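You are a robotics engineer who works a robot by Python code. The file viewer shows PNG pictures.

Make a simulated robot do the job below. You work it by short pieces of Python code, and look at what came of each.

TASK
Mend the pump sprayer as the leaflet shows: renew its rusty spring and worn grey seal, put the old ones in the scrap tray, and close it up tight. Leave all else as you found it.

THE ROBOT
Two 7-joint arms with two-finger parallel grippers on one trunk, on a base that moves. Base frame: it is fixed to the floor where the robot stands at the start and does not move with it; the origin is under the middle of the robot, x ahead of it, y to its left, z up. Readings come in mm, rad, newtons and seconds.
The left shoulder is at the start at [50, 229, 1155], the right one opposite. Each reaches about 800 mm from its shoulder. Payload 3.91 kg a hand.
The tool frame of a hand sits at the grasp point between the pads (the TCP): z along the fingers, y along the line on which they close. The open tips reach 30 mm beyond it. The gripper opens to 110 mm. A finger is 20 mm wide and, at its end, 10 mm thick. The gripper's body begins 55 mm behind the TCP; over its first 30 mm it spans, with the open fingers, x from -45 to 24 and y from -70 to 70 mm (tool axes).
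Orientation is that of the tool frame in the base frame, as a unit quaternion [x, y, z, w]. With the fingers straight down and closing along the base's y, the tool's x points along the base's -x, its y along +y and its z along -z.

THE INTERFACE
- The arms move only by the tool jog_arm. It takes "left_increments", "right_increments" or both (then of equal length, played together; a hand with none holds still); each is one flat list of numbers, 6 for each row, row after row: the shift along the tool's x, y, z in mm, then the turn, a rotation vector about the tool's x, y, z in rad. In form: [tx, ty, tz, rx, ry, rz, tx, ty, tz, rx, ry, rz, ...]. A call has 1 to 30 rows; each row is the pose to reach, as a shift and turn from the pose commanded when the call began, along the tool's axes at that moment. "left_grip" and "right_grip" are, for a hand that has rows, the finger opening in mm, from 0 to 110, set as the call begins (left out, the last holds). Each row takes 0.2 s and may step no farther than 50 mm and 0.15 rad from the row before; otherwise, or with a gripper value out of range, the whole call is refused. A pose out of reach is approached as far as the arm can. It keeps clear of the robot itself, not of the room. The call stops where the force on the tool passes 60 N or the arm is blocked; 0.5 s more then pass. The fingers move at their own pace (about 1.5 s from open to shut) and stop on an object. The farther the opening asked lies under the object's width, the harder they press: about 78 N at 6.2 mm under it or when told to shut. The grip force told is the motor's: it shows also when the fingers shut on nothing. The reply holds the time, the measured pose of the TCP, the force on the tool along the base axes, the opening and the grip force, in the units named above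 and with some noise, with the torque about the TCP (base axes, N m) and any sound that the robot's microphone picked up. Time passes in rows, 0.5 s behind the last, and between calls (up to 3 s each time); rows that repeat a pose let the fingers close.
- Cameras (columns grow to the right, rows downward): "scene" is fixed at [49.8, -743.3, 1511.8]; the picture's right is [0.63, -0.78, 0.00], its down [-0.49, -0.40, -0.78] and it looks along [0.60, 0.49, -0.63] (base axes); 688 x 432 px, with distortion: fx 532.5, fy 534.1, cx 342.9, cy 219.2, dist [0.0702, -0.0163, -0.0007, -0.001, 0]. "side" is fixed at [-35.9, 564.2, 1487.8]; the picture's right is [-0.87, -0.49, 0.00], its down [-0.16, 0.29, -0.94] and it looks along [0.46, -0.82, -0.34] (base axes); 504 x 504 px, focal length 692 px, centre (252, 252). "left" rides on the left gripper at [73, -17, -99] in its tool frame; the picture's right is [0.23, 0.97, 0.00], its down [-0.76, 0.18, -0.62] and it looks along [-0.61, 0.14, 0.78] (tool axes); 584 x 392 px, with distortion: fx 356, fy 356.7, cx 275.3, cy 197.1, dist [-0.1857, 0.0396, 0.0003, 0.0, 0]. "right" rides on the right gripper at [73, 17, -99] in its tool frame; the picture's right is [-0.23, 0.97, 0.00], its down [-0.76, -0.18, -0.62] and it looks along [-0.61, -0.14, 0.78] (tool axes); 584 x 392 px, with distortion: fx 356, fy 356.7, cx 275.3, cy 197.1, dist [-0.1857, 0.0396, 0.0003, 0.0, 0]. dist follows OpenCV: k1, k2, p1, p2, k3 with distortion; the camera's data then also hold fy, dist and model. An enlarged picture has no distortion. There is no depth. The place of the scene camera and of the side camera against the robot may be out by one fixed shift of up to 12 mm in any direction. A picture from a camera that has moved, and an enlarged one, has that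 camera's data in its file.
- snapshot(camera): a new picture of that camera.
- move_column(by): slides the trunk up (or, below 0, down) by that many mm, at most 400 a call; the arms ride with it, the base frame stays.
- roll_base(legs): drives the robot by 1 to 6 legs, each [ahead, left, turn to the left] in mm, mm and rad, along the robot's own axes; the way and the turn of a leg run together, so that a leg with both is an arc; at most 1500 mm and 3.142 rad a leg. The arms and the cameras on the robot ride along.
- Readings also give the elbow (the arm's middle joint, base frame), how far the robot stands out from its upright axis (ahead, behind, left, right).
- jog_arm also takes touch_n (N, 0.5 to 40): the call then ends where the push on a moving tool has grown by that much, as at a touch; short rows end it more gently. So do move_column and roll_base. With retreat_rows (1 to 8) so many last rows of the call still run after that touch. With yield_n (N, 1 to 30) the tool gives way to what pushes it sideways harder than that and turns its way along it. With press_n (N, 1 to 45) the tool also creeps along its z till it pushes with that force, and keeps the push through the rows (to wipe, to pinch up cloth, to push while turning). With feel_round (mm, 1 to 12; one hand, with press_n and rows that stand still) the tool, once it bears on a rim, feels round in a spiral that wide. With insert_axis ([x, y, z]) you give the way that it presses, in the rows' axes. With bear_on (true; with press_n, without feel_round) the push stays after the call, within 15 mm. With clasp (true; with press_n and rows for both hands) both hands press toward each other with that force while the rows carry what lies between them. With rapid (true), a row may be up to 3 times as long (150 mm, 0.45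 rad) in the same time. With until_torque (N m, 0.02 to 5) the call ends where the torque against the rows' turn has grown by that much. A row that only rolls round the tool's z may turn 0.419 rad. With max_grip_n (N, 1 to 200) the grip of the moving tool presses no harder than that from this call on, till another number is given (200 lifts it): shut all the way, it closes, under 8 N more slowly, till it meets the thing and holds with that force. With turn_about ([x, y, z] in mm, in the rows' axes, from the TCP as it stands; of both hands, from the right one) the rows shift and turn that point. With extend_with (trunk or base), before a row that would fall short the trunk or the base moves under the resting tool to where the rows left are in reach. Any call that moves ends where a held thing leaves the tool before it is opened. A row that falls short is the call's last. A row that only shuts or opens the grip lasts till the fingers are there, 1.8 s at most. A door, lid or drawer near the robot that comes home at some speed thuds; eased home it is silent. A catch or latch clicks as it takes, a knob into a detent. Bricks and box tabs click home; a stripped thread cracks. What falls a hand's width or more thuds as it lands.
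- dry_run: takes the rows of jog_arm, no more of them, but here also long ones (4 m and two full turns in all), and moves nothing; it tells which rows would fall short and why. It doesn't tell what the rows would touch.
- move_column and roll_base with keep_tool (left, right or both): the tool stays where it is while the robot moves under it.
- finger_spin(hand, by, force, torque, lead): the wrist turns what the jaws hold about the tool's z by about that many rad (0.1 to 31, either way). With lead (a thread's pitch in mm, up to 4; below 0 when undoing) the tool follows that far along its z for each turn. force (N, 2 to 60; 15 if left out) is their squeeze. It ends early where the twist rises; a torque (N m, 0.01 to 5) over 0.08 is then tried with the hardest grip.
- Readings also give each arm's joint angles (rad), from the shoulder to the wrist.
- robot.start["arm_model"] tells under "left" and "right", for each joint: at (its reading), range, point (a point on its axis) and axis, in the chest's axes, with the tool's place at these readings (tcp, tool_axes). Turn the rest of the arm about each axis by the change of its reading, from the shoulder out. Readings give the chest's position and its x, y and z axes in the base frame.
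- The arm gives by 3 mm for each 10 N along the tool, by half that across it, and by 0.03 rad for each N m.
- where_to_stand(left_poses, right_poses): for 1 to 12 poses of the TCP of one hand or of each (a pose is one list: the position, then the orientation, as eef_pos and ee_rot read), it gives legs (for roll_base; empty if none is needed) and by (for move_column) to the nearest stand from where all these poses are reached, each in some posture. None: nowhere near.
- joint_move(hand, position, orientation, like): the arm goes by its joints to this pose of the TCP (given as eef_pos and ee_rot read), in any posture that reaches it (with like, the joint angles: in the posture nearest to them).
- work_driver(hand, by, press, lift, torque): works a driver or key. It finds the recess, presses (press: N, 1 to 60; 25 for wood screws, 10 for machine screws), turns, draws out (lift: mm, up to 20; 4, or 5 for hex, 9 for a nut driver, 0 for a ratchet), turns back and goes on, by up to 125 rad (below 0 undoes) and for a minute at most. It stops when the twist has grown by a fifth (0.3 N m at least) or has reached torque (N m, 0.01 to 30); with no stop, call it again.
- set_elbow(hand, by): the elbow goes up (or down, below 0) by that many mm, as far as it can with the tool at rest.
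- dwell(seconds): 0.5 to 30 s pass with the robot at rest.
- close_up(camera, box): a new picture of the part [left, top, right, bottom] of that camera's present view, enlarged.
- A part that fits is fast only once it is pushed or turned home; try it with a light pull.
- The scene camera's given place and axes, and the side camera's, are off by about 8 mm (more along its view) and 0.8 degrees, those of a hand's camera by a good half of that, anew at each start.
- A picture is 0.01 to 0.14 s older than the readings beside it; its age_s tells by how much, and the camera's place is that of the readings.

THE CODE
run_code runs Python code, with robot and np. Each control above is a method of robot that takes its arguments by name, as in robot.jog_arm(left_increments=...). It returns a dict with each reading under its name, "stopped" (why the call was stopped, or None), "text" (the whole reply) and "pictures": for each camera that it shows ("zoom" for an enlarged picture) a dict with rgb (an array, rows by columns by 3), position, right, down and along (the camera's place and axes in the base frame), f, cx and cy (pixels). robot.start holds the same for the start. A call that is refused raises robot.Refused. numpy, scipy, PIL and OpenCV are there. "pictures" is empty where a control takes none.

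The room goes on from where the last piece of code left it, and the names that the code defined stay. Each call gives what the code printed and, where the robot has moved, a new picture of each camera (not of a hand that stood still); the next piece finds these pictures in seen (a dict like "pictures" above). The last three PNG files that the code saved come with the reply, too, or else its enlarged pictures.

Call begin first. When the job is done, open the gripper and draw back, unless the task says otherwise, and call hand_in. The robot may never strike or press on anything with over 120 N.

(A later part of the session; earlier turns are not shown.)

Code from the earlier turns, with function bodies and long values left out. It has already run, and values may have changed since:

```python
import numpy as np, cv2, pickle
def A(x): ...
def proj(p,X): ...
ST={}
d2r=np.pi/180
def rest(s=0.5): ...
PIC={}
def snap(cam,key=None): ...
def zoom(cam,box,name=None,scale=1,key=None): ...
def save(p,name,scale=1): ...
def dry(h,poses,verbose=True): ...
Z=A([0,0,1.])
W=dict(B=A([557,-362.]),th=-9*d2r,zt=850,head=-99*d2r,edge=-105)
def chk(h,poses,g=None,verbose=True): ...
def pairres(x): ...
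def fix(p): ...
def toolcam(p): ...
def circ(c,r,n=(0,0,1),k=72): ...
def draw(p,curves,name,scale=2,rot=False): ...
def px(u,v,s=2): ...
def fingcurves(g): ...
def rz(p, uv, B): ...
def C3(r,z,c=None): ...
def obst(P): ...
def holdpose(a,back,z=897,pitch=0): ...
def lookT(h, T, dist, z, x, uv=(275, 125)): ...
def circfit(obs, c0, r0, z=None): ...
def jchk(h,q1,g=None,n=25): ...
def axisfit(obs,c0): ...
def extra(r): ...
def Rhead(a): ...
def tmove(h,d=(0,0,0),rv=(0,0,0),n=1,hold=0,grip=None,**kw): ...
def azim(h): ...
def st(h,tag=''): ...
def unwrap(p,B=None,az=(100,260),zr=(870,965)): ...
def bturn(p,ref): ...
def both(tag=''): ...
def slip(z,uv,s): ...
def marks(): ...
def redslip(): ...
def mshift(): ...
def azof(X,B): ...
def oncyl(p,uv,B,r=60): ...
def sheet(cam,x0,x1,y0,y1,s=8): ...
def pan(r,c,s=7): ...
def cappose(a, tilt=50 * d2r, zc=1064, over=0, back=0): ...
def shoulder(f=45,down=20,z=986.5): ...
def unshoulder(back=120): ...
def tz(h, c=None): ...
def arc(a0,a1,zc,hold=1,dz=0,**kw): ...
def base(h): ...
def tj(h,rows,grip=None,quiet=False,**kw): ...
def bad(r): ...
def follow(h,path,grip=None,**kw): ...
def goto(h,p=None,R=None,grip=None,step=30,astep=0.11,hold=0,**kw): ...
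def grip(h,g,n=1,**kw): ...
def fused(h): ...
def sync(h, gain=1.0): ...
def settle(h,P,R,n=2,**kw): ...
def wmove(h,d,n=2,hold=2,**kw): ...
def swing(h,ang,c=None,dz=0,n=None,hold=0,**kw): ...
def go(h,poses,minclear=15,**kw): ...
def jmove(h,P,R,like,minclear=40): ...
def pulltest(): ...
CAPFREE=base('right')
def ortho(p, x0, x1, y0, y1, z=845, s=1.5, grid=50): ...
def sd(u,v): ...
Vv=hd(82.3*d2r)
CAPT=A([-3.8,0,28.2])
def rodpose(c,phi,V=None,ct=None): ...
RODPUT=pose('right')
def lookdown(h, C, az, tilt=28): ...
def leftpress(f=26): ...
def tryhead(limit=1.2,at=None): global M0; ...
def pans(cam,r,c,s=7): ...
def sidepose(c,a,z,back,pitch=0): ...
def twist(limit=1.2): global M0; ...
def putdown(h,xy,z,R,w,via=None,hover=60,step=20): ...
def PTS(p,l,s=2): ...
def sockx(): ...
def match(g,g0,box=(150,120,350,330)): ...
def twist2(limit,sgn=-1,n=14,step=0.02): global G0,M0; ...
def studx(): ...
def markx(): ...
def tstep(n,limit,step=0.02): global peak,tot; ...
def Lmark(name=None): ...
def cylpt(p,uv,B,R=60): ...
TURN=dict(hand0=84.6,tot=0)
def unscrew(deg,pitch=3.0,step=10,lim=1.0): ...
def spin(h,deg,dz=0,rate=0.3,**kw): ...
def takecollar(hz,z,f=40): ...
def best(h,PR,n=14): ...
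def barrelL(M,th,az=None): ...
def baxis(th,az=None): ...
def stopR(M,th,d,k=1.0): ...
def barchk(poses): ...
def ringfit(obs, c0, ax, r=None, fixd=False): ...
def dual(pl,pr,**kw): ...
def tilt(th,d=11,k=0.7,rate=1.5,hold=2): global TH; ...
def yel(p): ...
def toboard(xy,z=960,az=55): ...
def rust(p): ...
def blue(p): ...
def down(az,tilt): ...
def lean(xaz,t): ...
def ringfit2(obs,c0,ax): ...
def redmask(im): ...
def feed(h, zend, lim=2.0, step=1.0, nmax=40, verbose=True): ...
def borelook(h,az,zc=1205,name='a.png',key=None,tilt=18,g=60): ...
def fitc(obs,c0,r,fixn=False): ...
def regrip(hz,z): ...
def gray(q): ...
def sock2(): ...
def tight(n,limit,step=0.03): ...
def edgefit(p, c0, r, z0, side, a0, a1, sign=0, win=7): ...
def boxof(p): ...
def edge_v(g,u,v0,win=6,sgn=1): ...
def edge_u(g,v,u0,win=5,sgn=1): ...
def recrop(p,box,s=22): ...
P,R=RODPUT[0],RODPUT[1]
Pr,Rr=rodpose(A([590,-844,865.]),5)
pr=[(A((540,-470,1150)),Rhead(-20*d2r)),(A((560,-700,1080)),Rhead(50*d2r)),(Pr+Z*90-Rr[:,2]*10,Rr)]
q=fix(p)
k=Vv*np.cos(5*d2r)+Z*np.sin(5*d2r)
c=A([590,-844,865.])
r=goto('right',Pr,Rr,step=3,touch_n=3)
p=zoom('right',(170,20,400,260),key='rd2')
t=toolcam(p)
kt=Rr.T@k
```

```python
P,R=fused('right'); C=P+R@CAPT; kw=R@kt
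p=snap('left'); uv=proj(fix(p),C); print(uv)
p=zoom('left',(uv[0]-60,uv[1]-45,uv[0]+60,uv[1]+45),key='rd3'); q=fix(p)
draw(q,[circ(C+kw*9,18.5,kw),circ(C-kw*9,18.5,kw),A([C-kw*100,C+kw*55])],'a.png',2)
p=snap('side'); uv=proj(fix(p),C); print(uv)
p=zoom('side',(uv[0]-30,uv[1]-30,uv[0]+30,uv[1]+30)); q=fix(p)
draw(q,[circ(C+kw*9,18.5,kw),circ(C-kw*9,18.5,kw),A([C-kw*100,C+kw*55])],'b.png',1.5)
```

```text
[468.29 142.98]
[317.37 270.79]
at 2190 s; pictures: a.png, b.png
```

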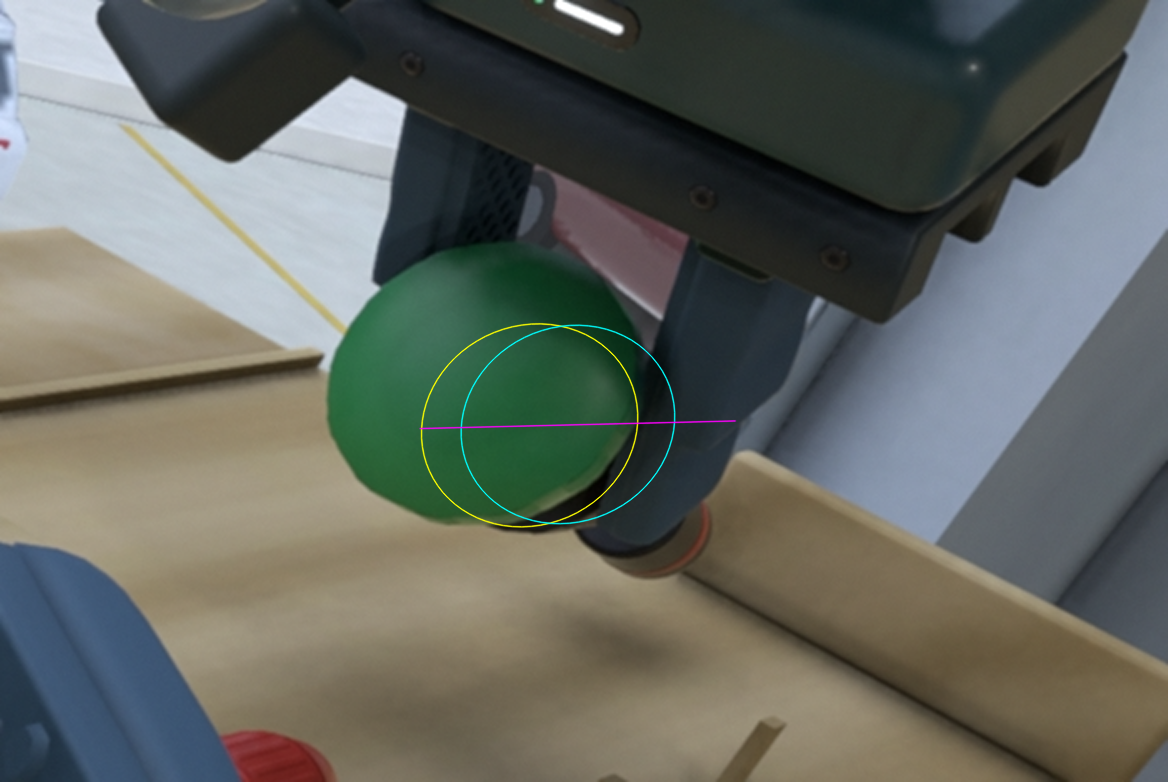

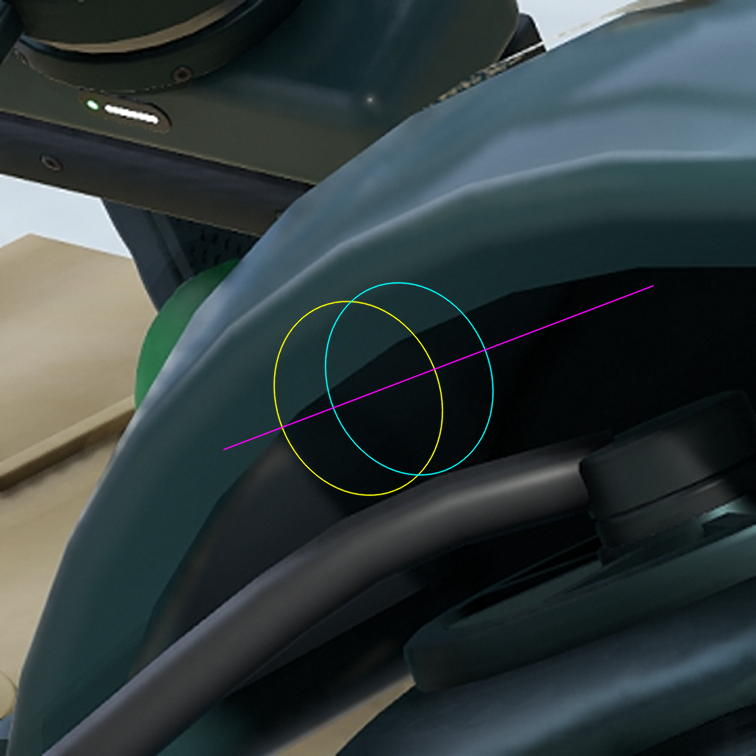

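```python
pr=[rodpose(A([590,-844,960.]),5),rodpose(A([585,-790,1040.]),25),rodpose(A([575,-690,1120.]),55),rodpose(A([570,-560,1170.]),80),rodpose(A([567,-480,1195.]),90)]
chk('right',pr); dry('right',pr)
```

```text
chk [ 593. -825.  981.] clear 63 fing/table ikerr 0 [ 1.62  0.81 -1.82  1.15 -2.03  1.61 -1.21]
  chk [ 586. -779. 1066.] clear 104 cam/leaf ikerr 0 [ 1.75  0.87 -1.65  1.18 -1.74  1.75 -1.31]
  chk [ 575. -694. 1148.] clear 155 cam/leaf ikerr 0 [ 1.79  0.89 -1.42  1.18 -1.3   1.84 -1.21]
  chk [ 568. -575. 1194.] clear 179 fing/leaf ikerr 0 [ 1.71  0.9  -1.26  1.36 -0.95  1.63 -0.95]
  chk [ 564. -499. 1216.] clear 178 fing/collar ikerr 0 [ 1.68  0.85 -1.21  1.49 -0.86  1.43 -0.81]
dry: every row is in reach
at 2190 s; pictures: scene, side
```

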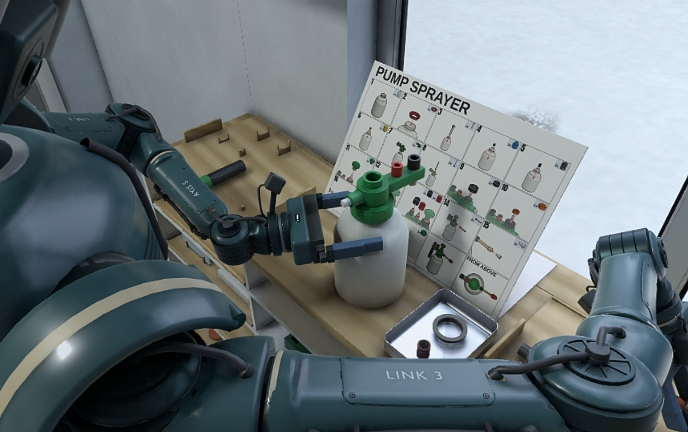

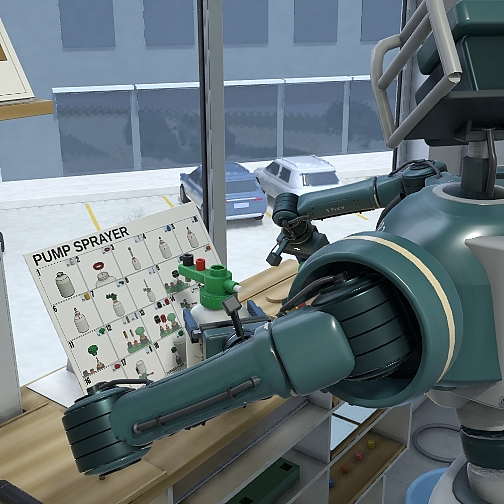

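```python
go('right',pr,step=20,astep=0.07)
B=A([567.6,-374.5]); W['B']=B
Pu,Ru=rodpose(A([*B,1195.]),90)
go('right',[(Pu,Ru)],step=12); settle('right',Pu,Ru); rest(1.0); st('right')
P,R=fused('right'); C=P+R@CAPT; kw=R@kt; print(C,kw)
p=zoom('side',(150,150,300,310),key='rd4s'); q=fix(p)
draw(q,[circ(C+kw*9,18.5,kw),circ(C-kw*9,18.5,kw),A([C-kw*100,C+kw*55]),circ([*B,1067],15)],'a.png',2)
p=zoom('scene',(300,50,460,210),key='rd4c'); q=fix(p)
draw(q,[circ(C+kw*9,18.5,kw),circ(C-kw*9,18.5,kw),A([C-kw*100,C+kw*55]),circ([*B,1067],15)],'b.png',2)
```

```text
r p [ 564.6 -393.  1215.3] az 82.0 F [-0.1  0.6 -0.4] T [-0.02 -0.02  0.  ] gap 36.0 gf 42.2 q7 -0.616
[ 567.62 -374.28 1195.42] [ 0. -0.  1.]
at 2205 s; pictures: scene, right, side, a.png, b.png
```

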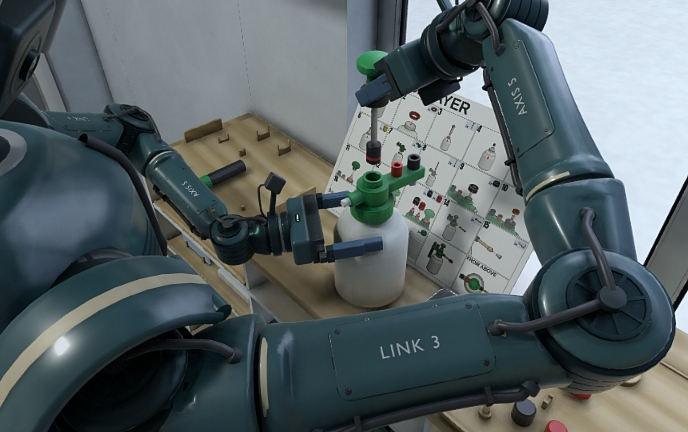

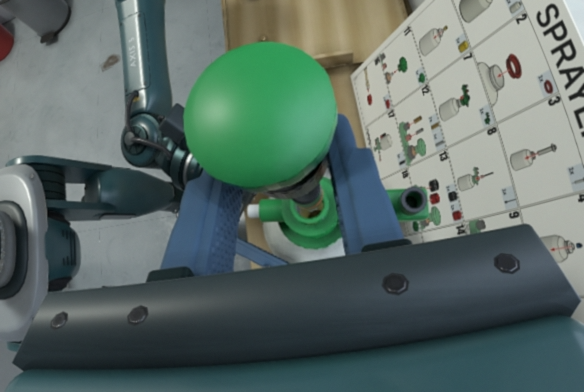

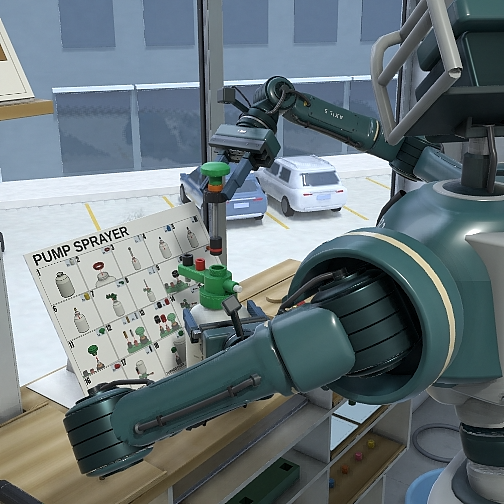

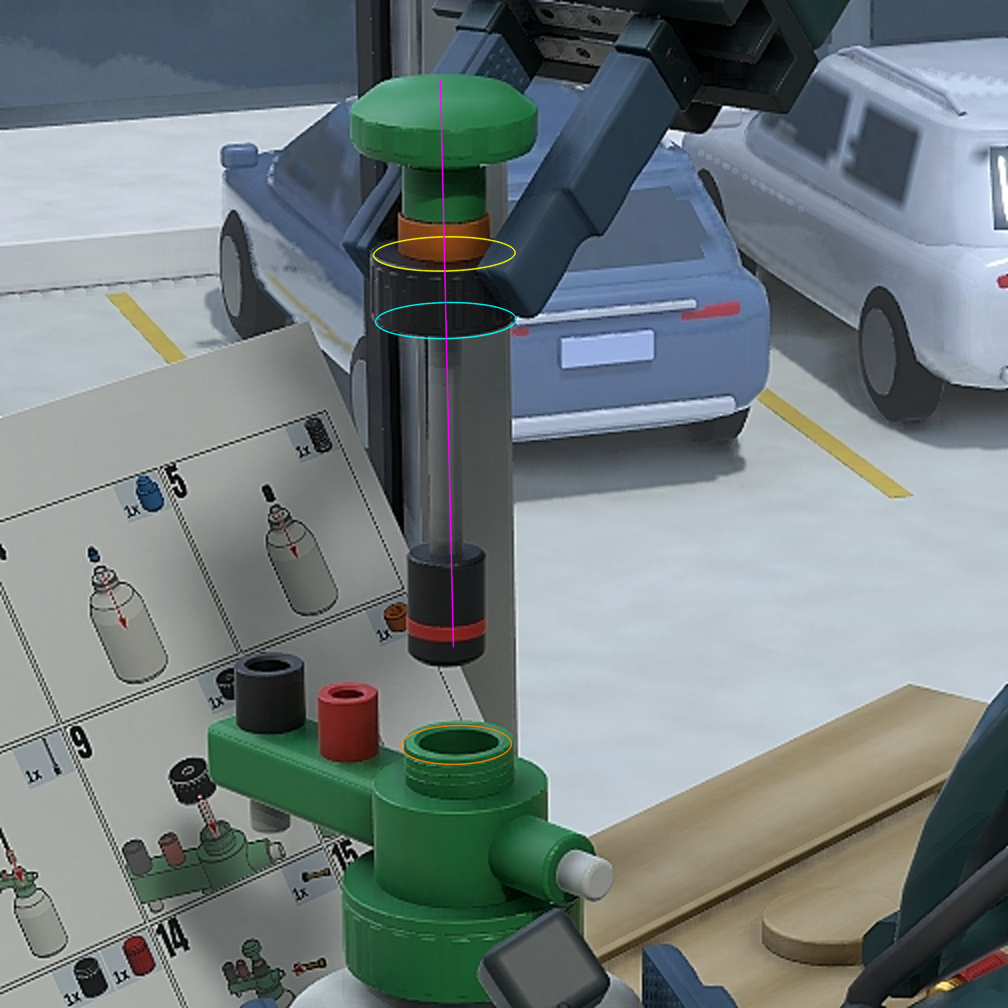

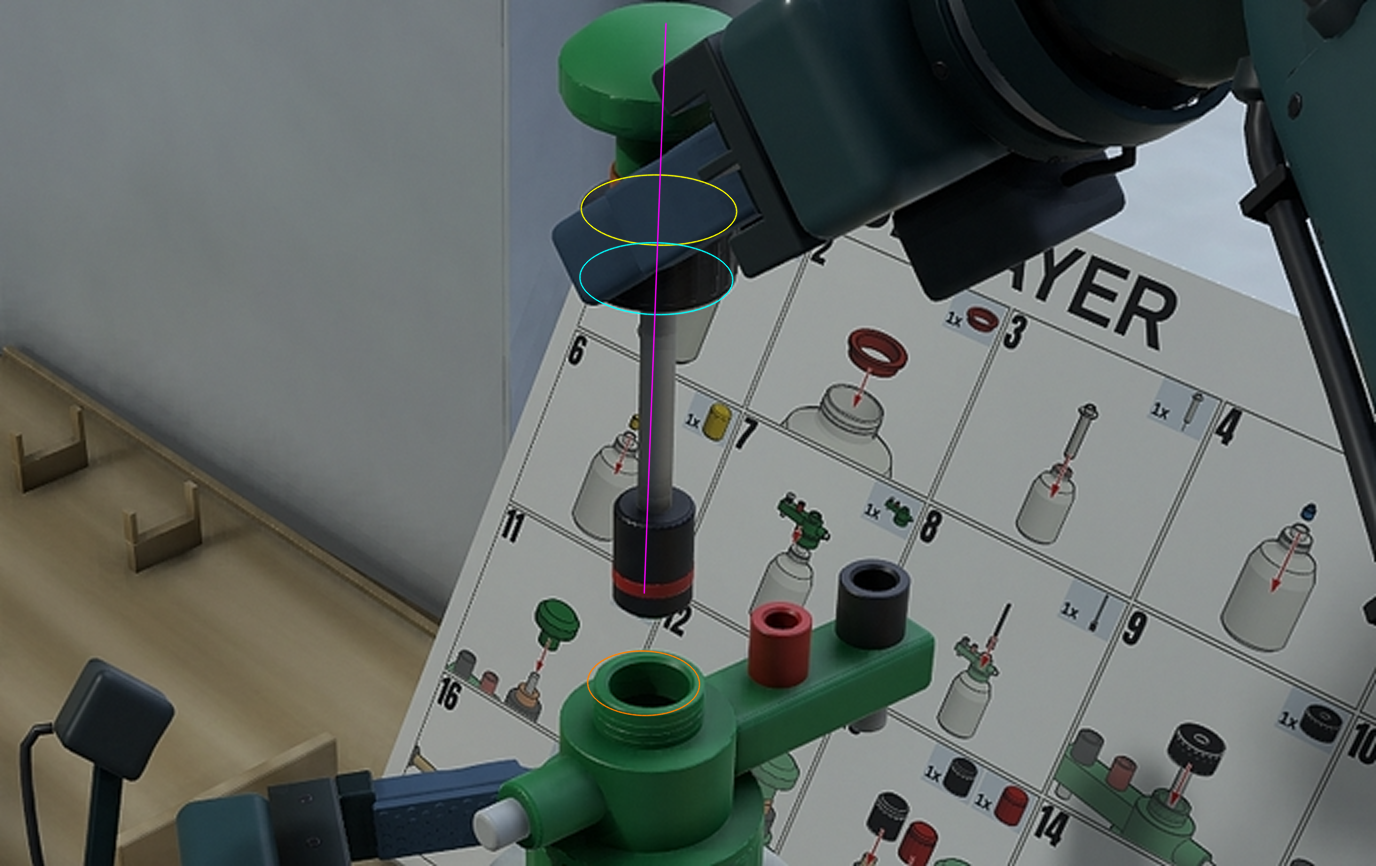

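```python
wmove('right',(-2.2,-0.85,-20),n=5,hold=3); rest(1.0); st('right')
zoom('side',(195,235,245,285),'a.png',1.5,key='rd5s')
zoom('scene',(350,148,400,193),'b.png',1.3,key='rd5c')
```

```text
r p [ 563.9 -395.2 1195.2] az 82.3 F [-0.3  0.5 -1. ] T [ 0.   -0.01  0.01] gap 36.0 gf 42.4 q7 -0.63
at 2207 s; pictures: scene, right, side, a.png, b.png
```

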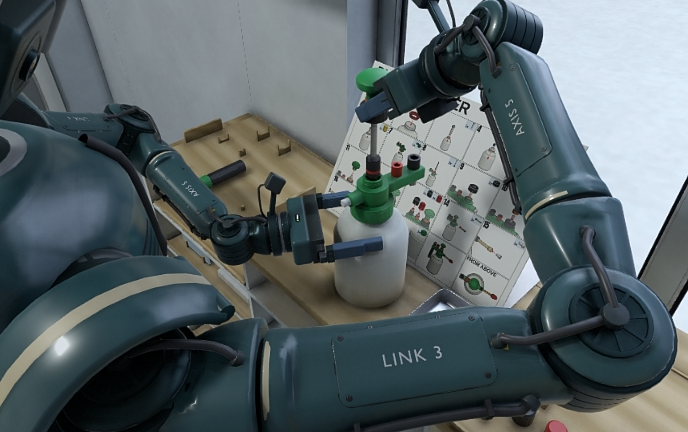

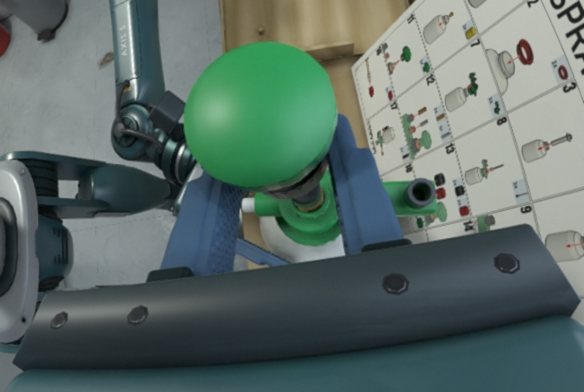

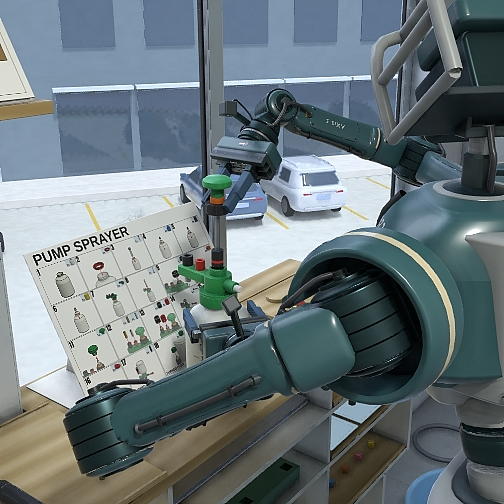

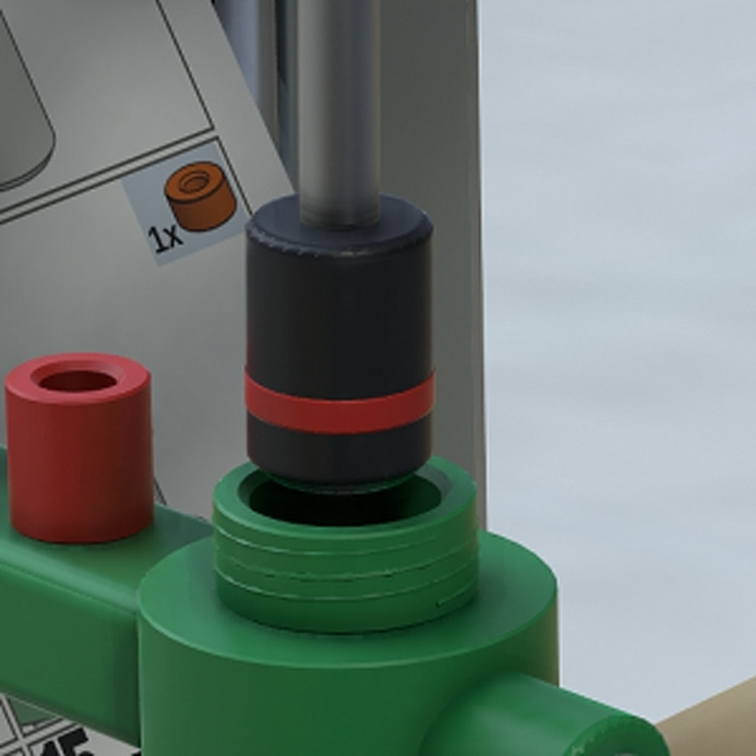

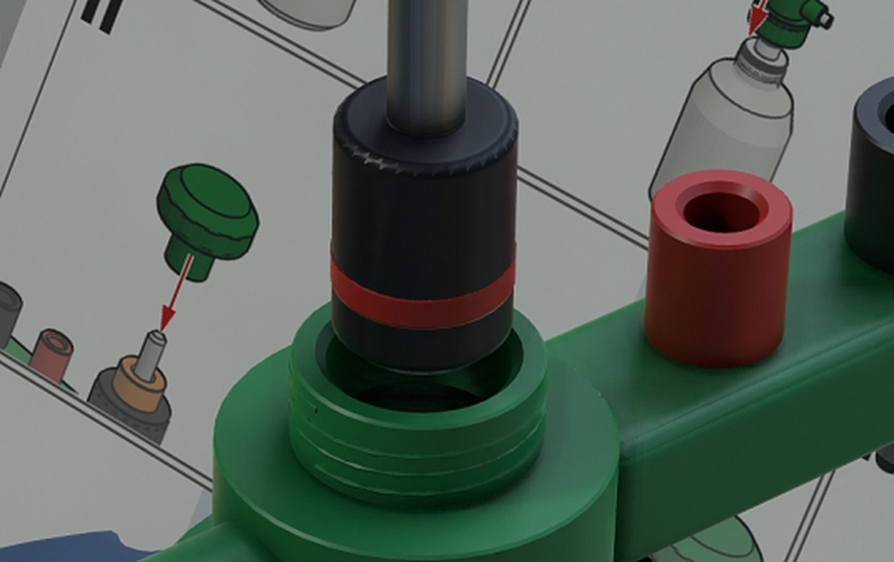

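```python
wmove('right',(-0.55,-0.1,0),n=1,hold=2)
r=wmove('right',(0,0,-22),n=11,hold=2,touch_n=3); rest(); st('right')
zoom('side',(180,170,270,290),'a.png',1.5)
zoom('scene',(350,148,400,193),'b.png',1.0)
```

```text
r p [ 561.6 -394.4 1173.1] az 82.2 F [-0.6  0.1 -0.5] T [-0.04 -0.01  0.  ] gap 36.0 gf 42.0 q7 -0.646
at 2211 s; pictures: scene, right, side, a.png, b.png
```

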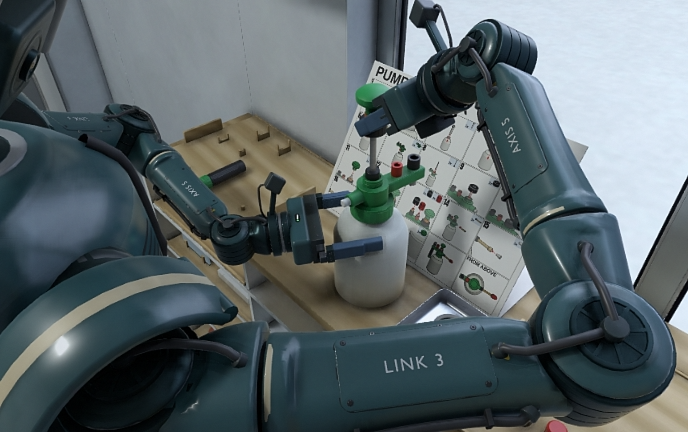

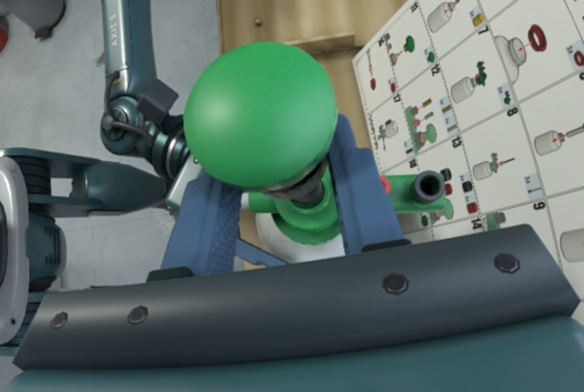

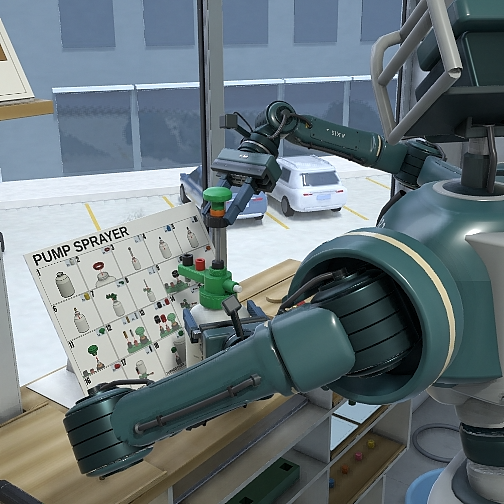

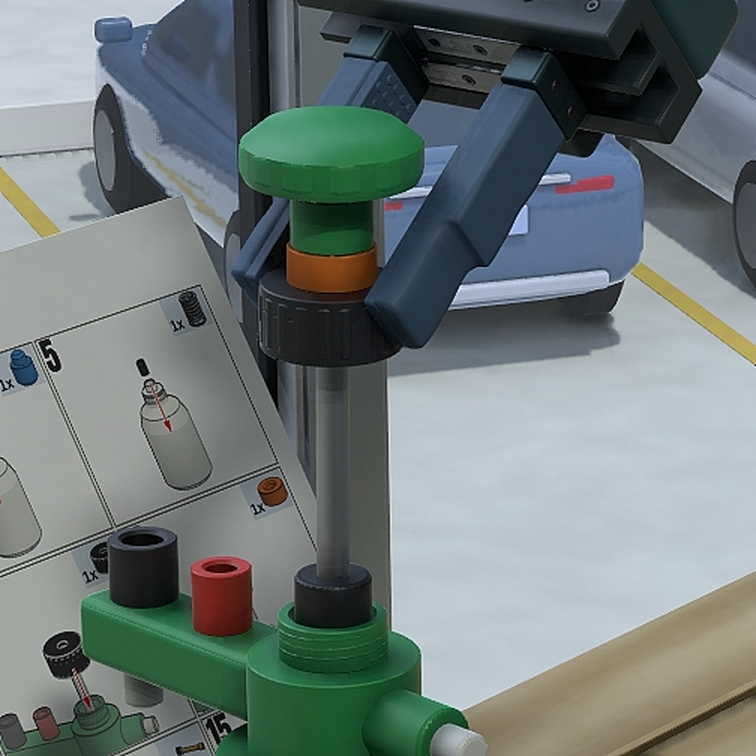

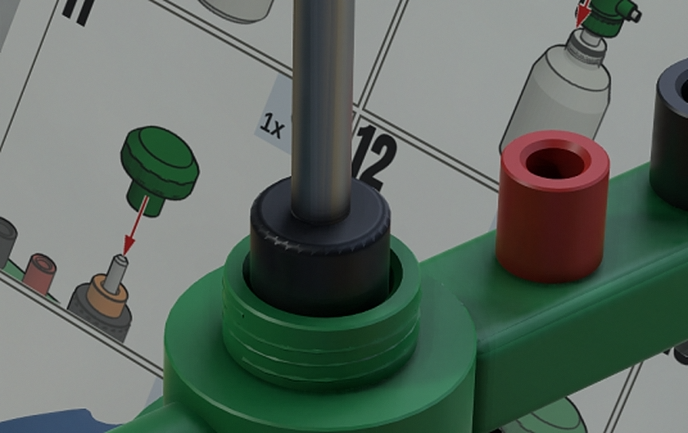

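```python
r=wmove('right',(1.3,-0.1,-30),n=12,hold=2,touch_n=3); rest(); st('right')
zoom('side',(180,180,270,290),'a.png',1.2)
P,R=fused('right'); C=P+R@CAPT; print(C)
if not r['stopped']:
    r=wmove('right',(1.2,-0.1,1082.5-C[2]),n=12,hold=2,touch_n=3); rest(); st('right')
P,R=fused('right'); C=P+R@CAPT; print(C)
zoom('side',(190,220,250,285),'b.png',1.8,key='rd6s')
zoom('scene',(345,135,405,193),'c.png',1.4,key='rd6c')
```

```text
r p [ 563.6 -394.5 1142.1] az 82.2 F [-0.3 -0.1 -0.7] T [ 0.01  0.02 -0.01] gap 36.0 gf 42.4 q7 -0.674
[ 566.56 -375.23 1121.84]
 r p [ 564.1 -394.6 1102.8] az 82.2 F [0.4 0.4 0.2] T [ 0.01  0.02 -0.01] gap 36.0 gf 42.2 q7 -0.717
[ 567.48 -375.83 1082.75]
at 2218 s; pictures: scene, right, side, a.png, b.png, c.png
```

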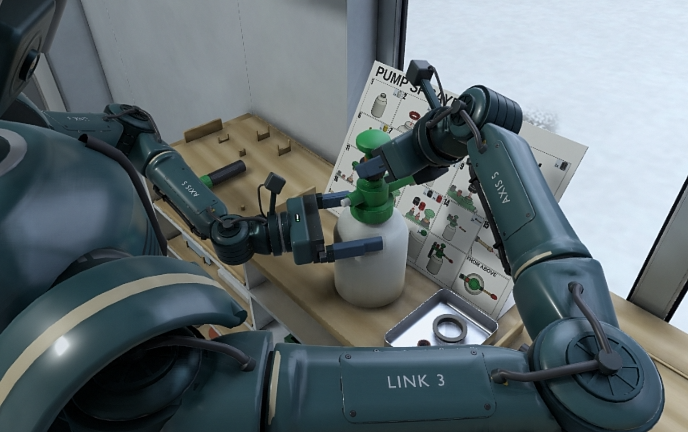

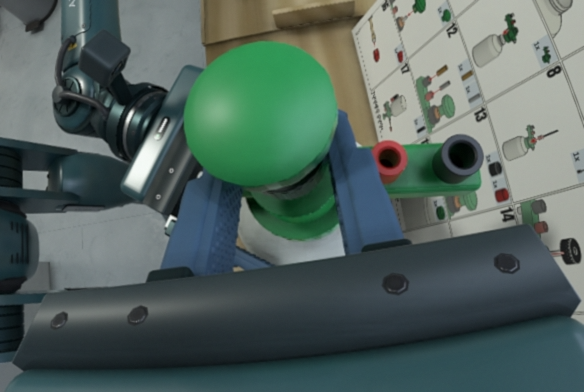

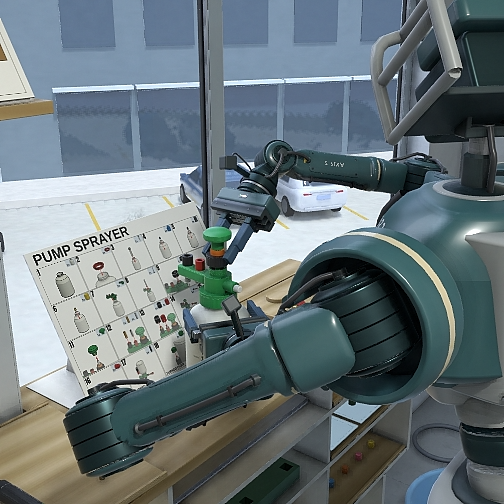

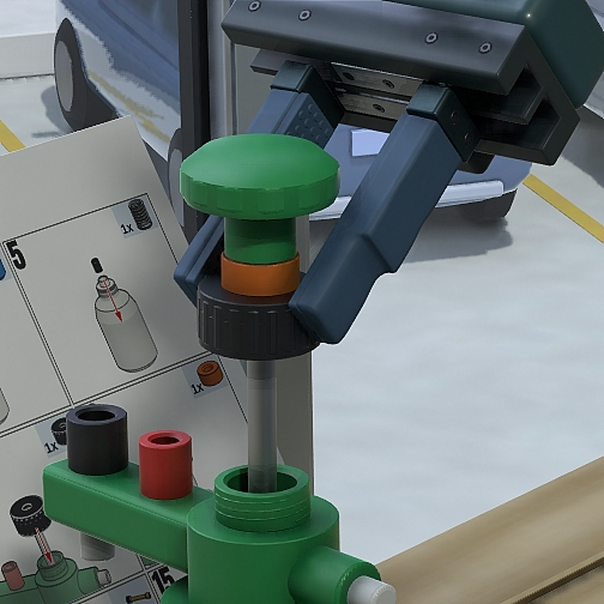

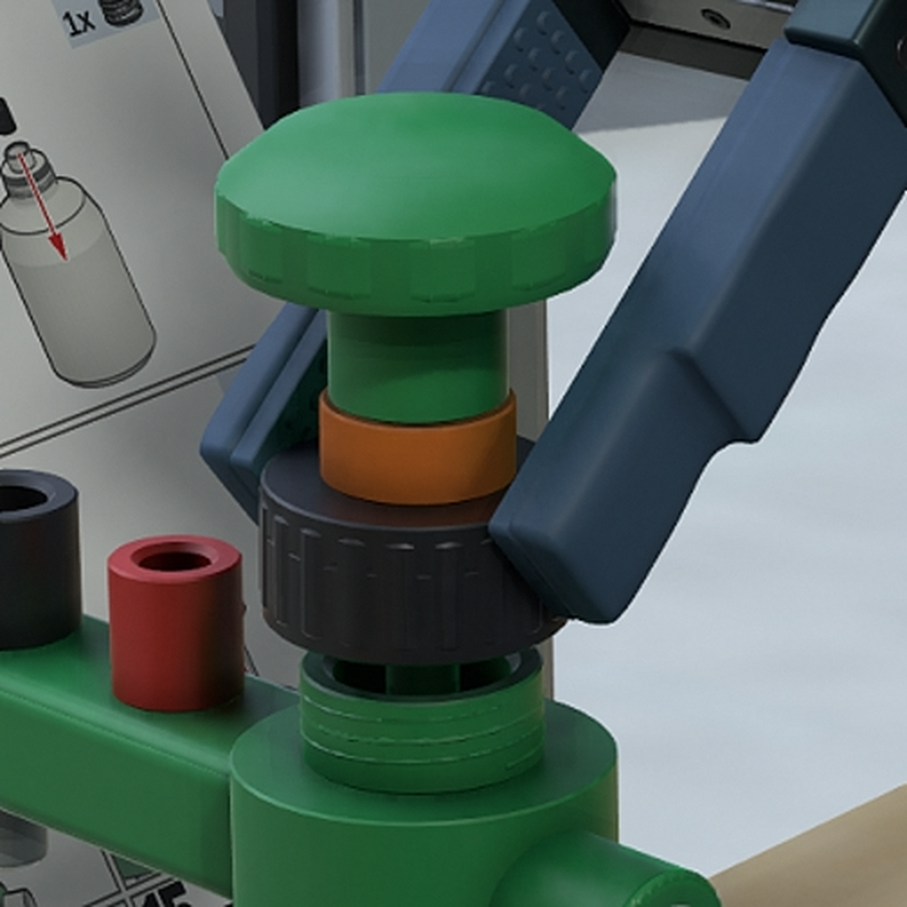

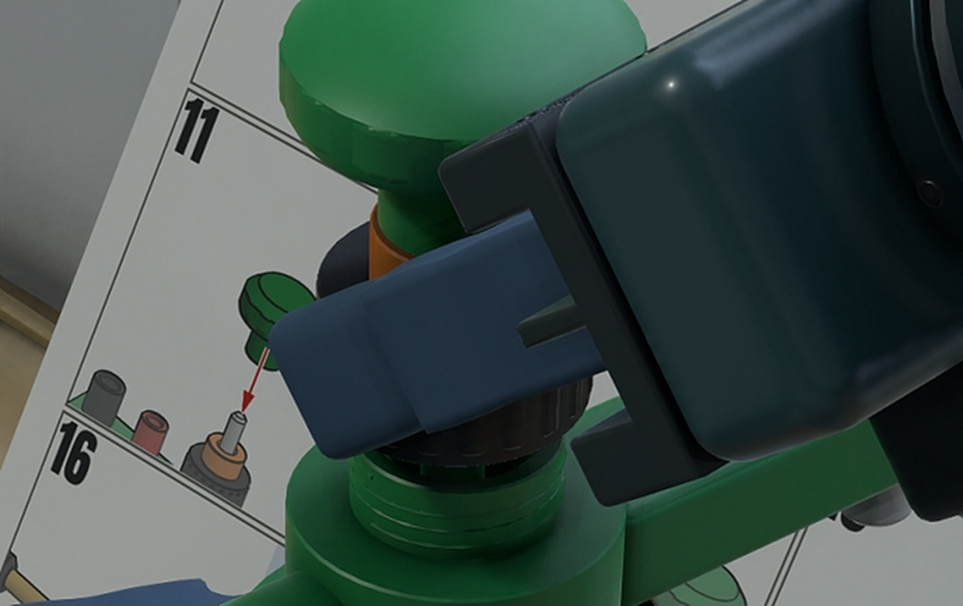

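```python
wmove('right',(-0.1,-0.8,-2),n=1,hold=2)
z0=base('right')[0][2]
ok=feed('right',z0-11,step=1.0,lim=3); 
P,R=fused('right'); C=P+R@CAPT; print(ok,C,ST['right_force'],ST['right_wrist_torque'])
zoom('side',(190,220,250,285),'b.png',1.8,key='rd7s')
zoom('scene',(345,135,405,193),'c.png',1.4,key='rd7c')
```

```text
[ 564.8 -396.  1101.1] [-0.1  0.  -0.5] [-0.04, -0.01, 0.03]
   [ 565.4 -395.7 1100.5] [ 0.2 -0.7 -0.6] [0.02, 0.0, 0.0]
   [ 564.6 -395.3 1099.1] [ 0.1 -0.7 -1.3] [-0.04, -0.01, 0.02]
   [ 564.9 -394.3 1097.8] [ 1.2  0.3 -1.3] [0.01, 0.02, -0.03]
   [ 564.8 -395.8 1097.4] [-0.3  0.  -0.2] [0.01, 0.04, 0.0]
   [ 565.4 -395.9 1095.4] [-0.7  1.1 -1. ] [-0.01, 0.0, -0.02]
   [ 565.6 -394.4 1095.3] [-0.1 -0.6 -0.8] [0.02, -0.02, 0.0]
   [ 564.1 -396.8 1094.3] [ 1.   0.3 -0.5] [-0.01, 0.01, -0.04]
   [ 564.5 -395.6 1093.3] [ 1.3 -0.1 -1.1] [-0.01, 0.21, -0.06]
   [ 564.5 -395.6 1093.2] [ 2.6 -0.3 -1.4] [-0.01, 0.24, -0.1]
   [ 564.5 -395.6 1093.2] [ 2.7 -1.4  2. ] [-0.01, 0.22, -0.08]
True [ 567.63 -376.22 1072.45] [2.7, -1.4, 2.0] [-0.01, 0.22, -0.08]
at 2228 s; pictures: scene, right, side, b.png, c.png
```

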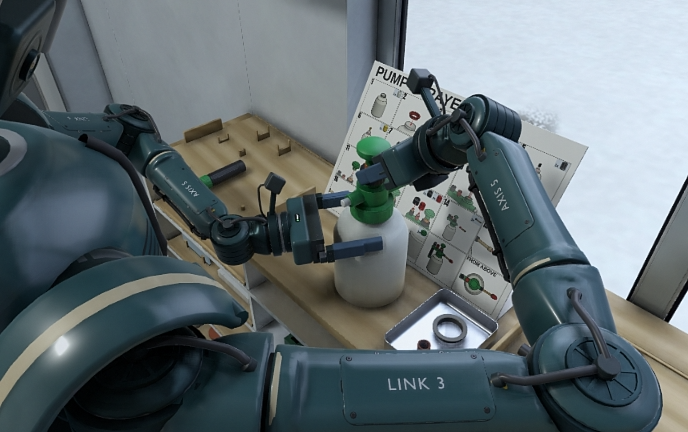

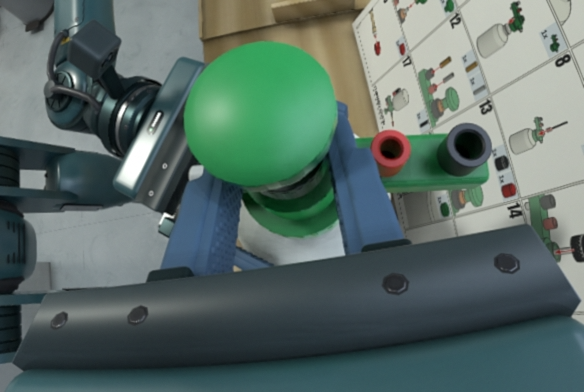

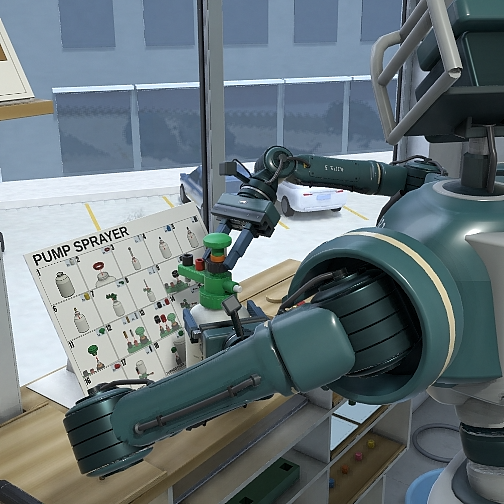

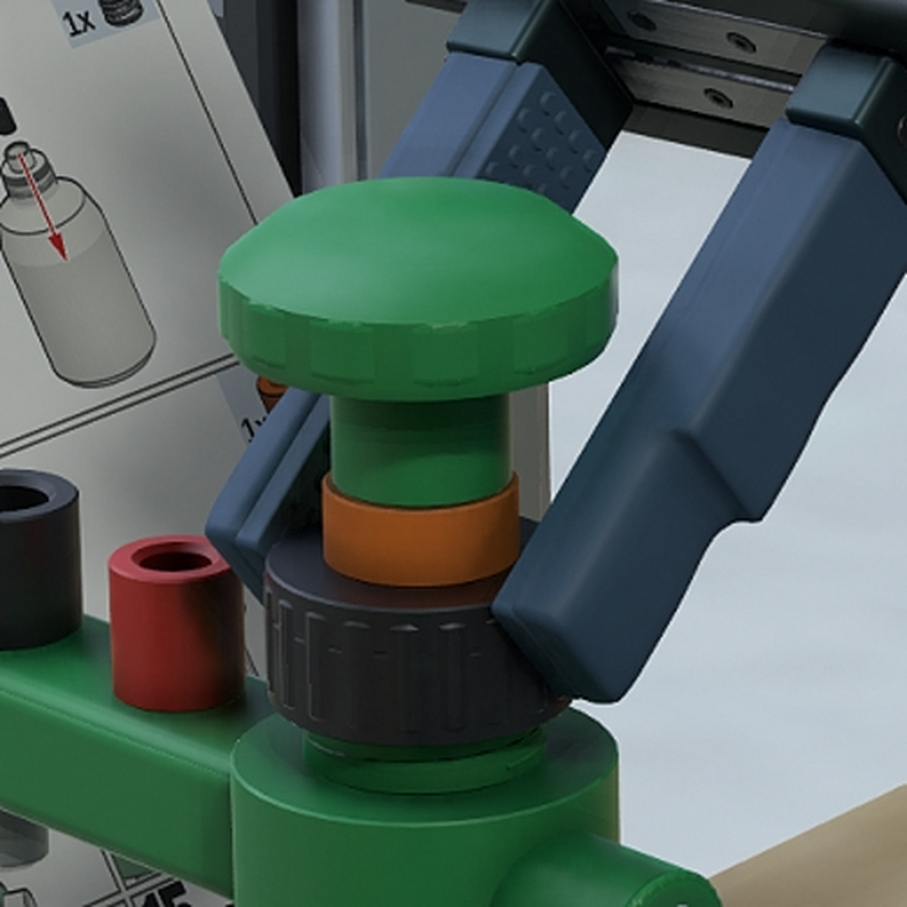

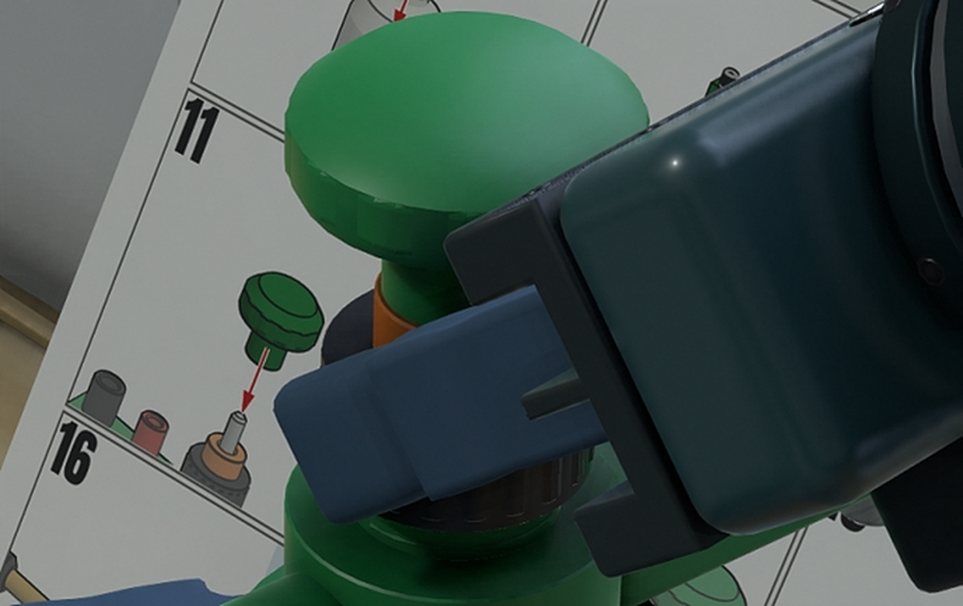

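```python
B=A([568.2,-376.2]); W['B']=B
P,R=fused('right'); print('axis pt',P+R@A([0,0,25.]), base('right')[0])
CAP={'tot':0}
wmove('right',(0.6,-0.2,-0.5),n=1,hold=2)
for i in range(4):
    r=swing('right',-15*d2r,dz=-15/360*2,n=3,hold=1,until_torque=0.4); CAP['tot']+=15
    print(CAP['tot'],A(ST['right_eef_pos']),ST['right_force'],ST['right_wrist_torque'],'tz %.2f'%tz('right'))
    if bad(r): break
P,R=fused('right'); print('axis pt',P+R@A([0,0,25.]))
pp=[cappose(a*d2r,zc=1075,over=5) for a in (230,260,280,295)]
chk('right',pp,46); dry('right',pp)
zoom('side',(190,220,250,285),'b.png',1.8)
```

```text
axis pt [ 567.66 -376.24 1077.42] [ 564.68 -395.44 1091.69]
15 [ 559.9 -394.3 1091.8] [3.6, 1.5, 4.4] [0.1, 0.23, -0.02] tz 0.03
30 [ 555.4 -391.2 1092.6] [0.9, 0.4, 2.5] [0.01, 0.15, 0.01] tz 0.02
45 [ 552.5 -387.7 1091.5] [1.8, -0.8, 4.7] [0.11, 0.14, 0.04] tz 0.07
60 [ 548.8 -382.9 1092.1] [2.7, 1.9, 3.0] [0.27, -0.07, 0.03] tz 0.01
axis pt [ 567.66 -375.89 1076.41]
  chk [ 556. -391. 1091.] clear 36 fing/collar ikerr 0 [ 1.66  0.85 -1.57  2.08 -1.72  0.75  0.31]
  chk [ 565. -395. 1091.] clear 36 fing/collar ikerr 0 [ 1.53  0.78 -1.43  1.75 -1.05  0.97 -0.71]
  chk [ 572. -395. 1091.] clear 36 fing/collar ikerr 0 [ 1.49  0.63 -1.37  1.47 -0.88  1.3  -1.11]
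  chk [ 576. -394. 1091.] clear 36 fing/collar ikerr 0 [ 1.5   0.49 -1.36  1.24 -0.83  1.55 -1.35]
dry: every row is in reach
at 2232 s; pictures: scene, right, side, b.png
```

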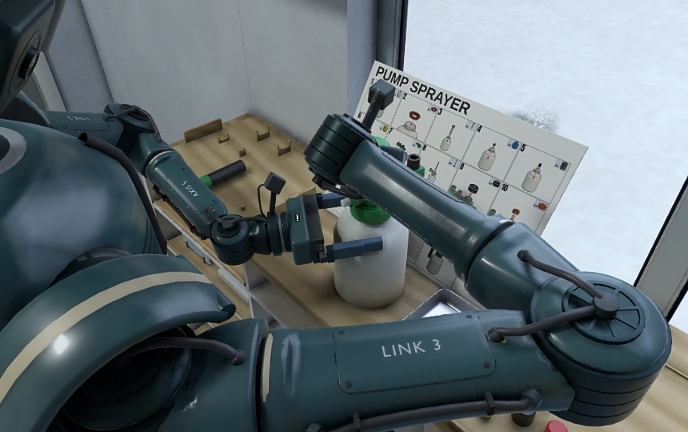

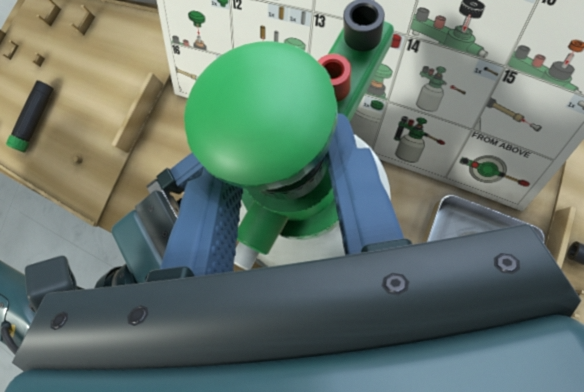

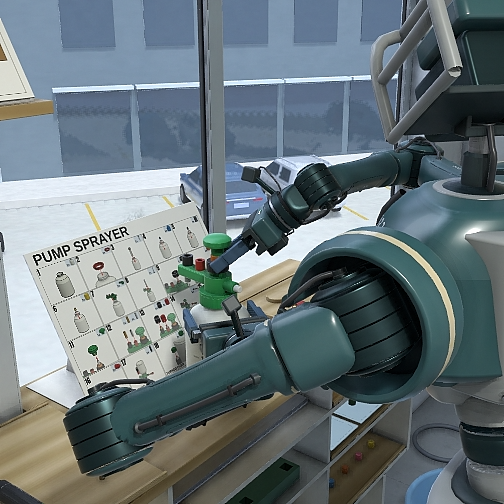

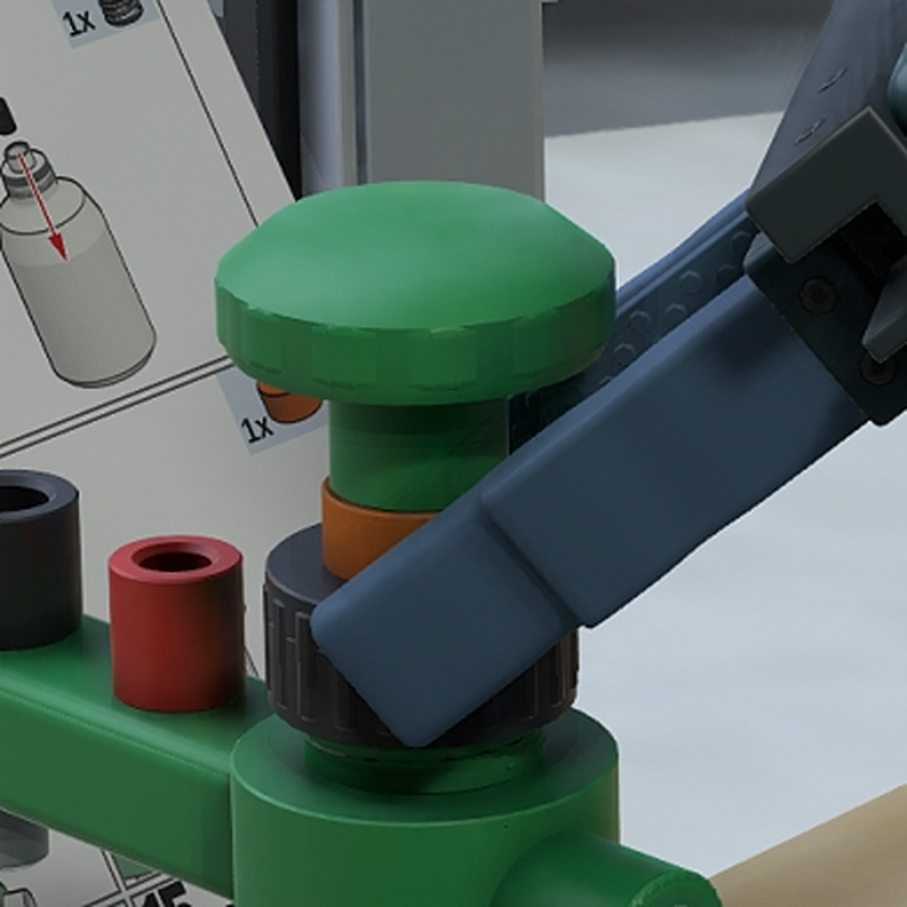

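```python
def zcap(): return 1076.8-2*CAP['tot']/360
def capback(a0=202,a1=292,f=25):
    grip('right',45,n=3,max_grip_n=10)
    r=arc(a0,a1,zcap(),hold=1)
    if bad(r): raise RuntimeError('back')
    sync('right',0.6); goto('right',*cappose(a1*d2r,zc=zcap(),over=5),hold=1)
    grip('right',0,n=5,max_grip_n=f)
def capstroke(a1=292,a0=202):
    r=arc(a1,a0,zcap(),hold=2,dz=-2*(a1-a0)/360,until_torque=0.35)
    if not bad(r): CAP['tot']+=a1-a0
    print(CAP['tot'],A(ST['right_eef_pos']),ST['right_force'],ST['right_wrist_torque'],'tz %.2f'%tz('right'),ST['right_finger_gap'])
    return not bad(r)
for i in range(4):
    capback()
    if not capstroke(): break
zoom('side',(190,220,250,285),'b.png',1.8)
```

```text
150 [ 549.1 -383.5 1091.4] [1.4, 0.3, 1.5] [-0.07, -0.15, -0.03] tz -0.03 36.2
240 [ 549.6 -383.3 1089. ] [0.5, -0.7, -2.5] [0.0, 0.08, -0.05] tz -0.03 36.1
330 [ 549.7 -383.2 1089.6] [-1.4, 1.7, -0.5] [0.05, 0.1, 0.01] tz -0.03 36.3
420 [ 550.3 -383.2 1090. ] [1.0, 1.8, 0.6] [-0.06, -0.2, 0.09] tz 0.06 36.2
at 2278 s; pictures: scene, side, b.png
```

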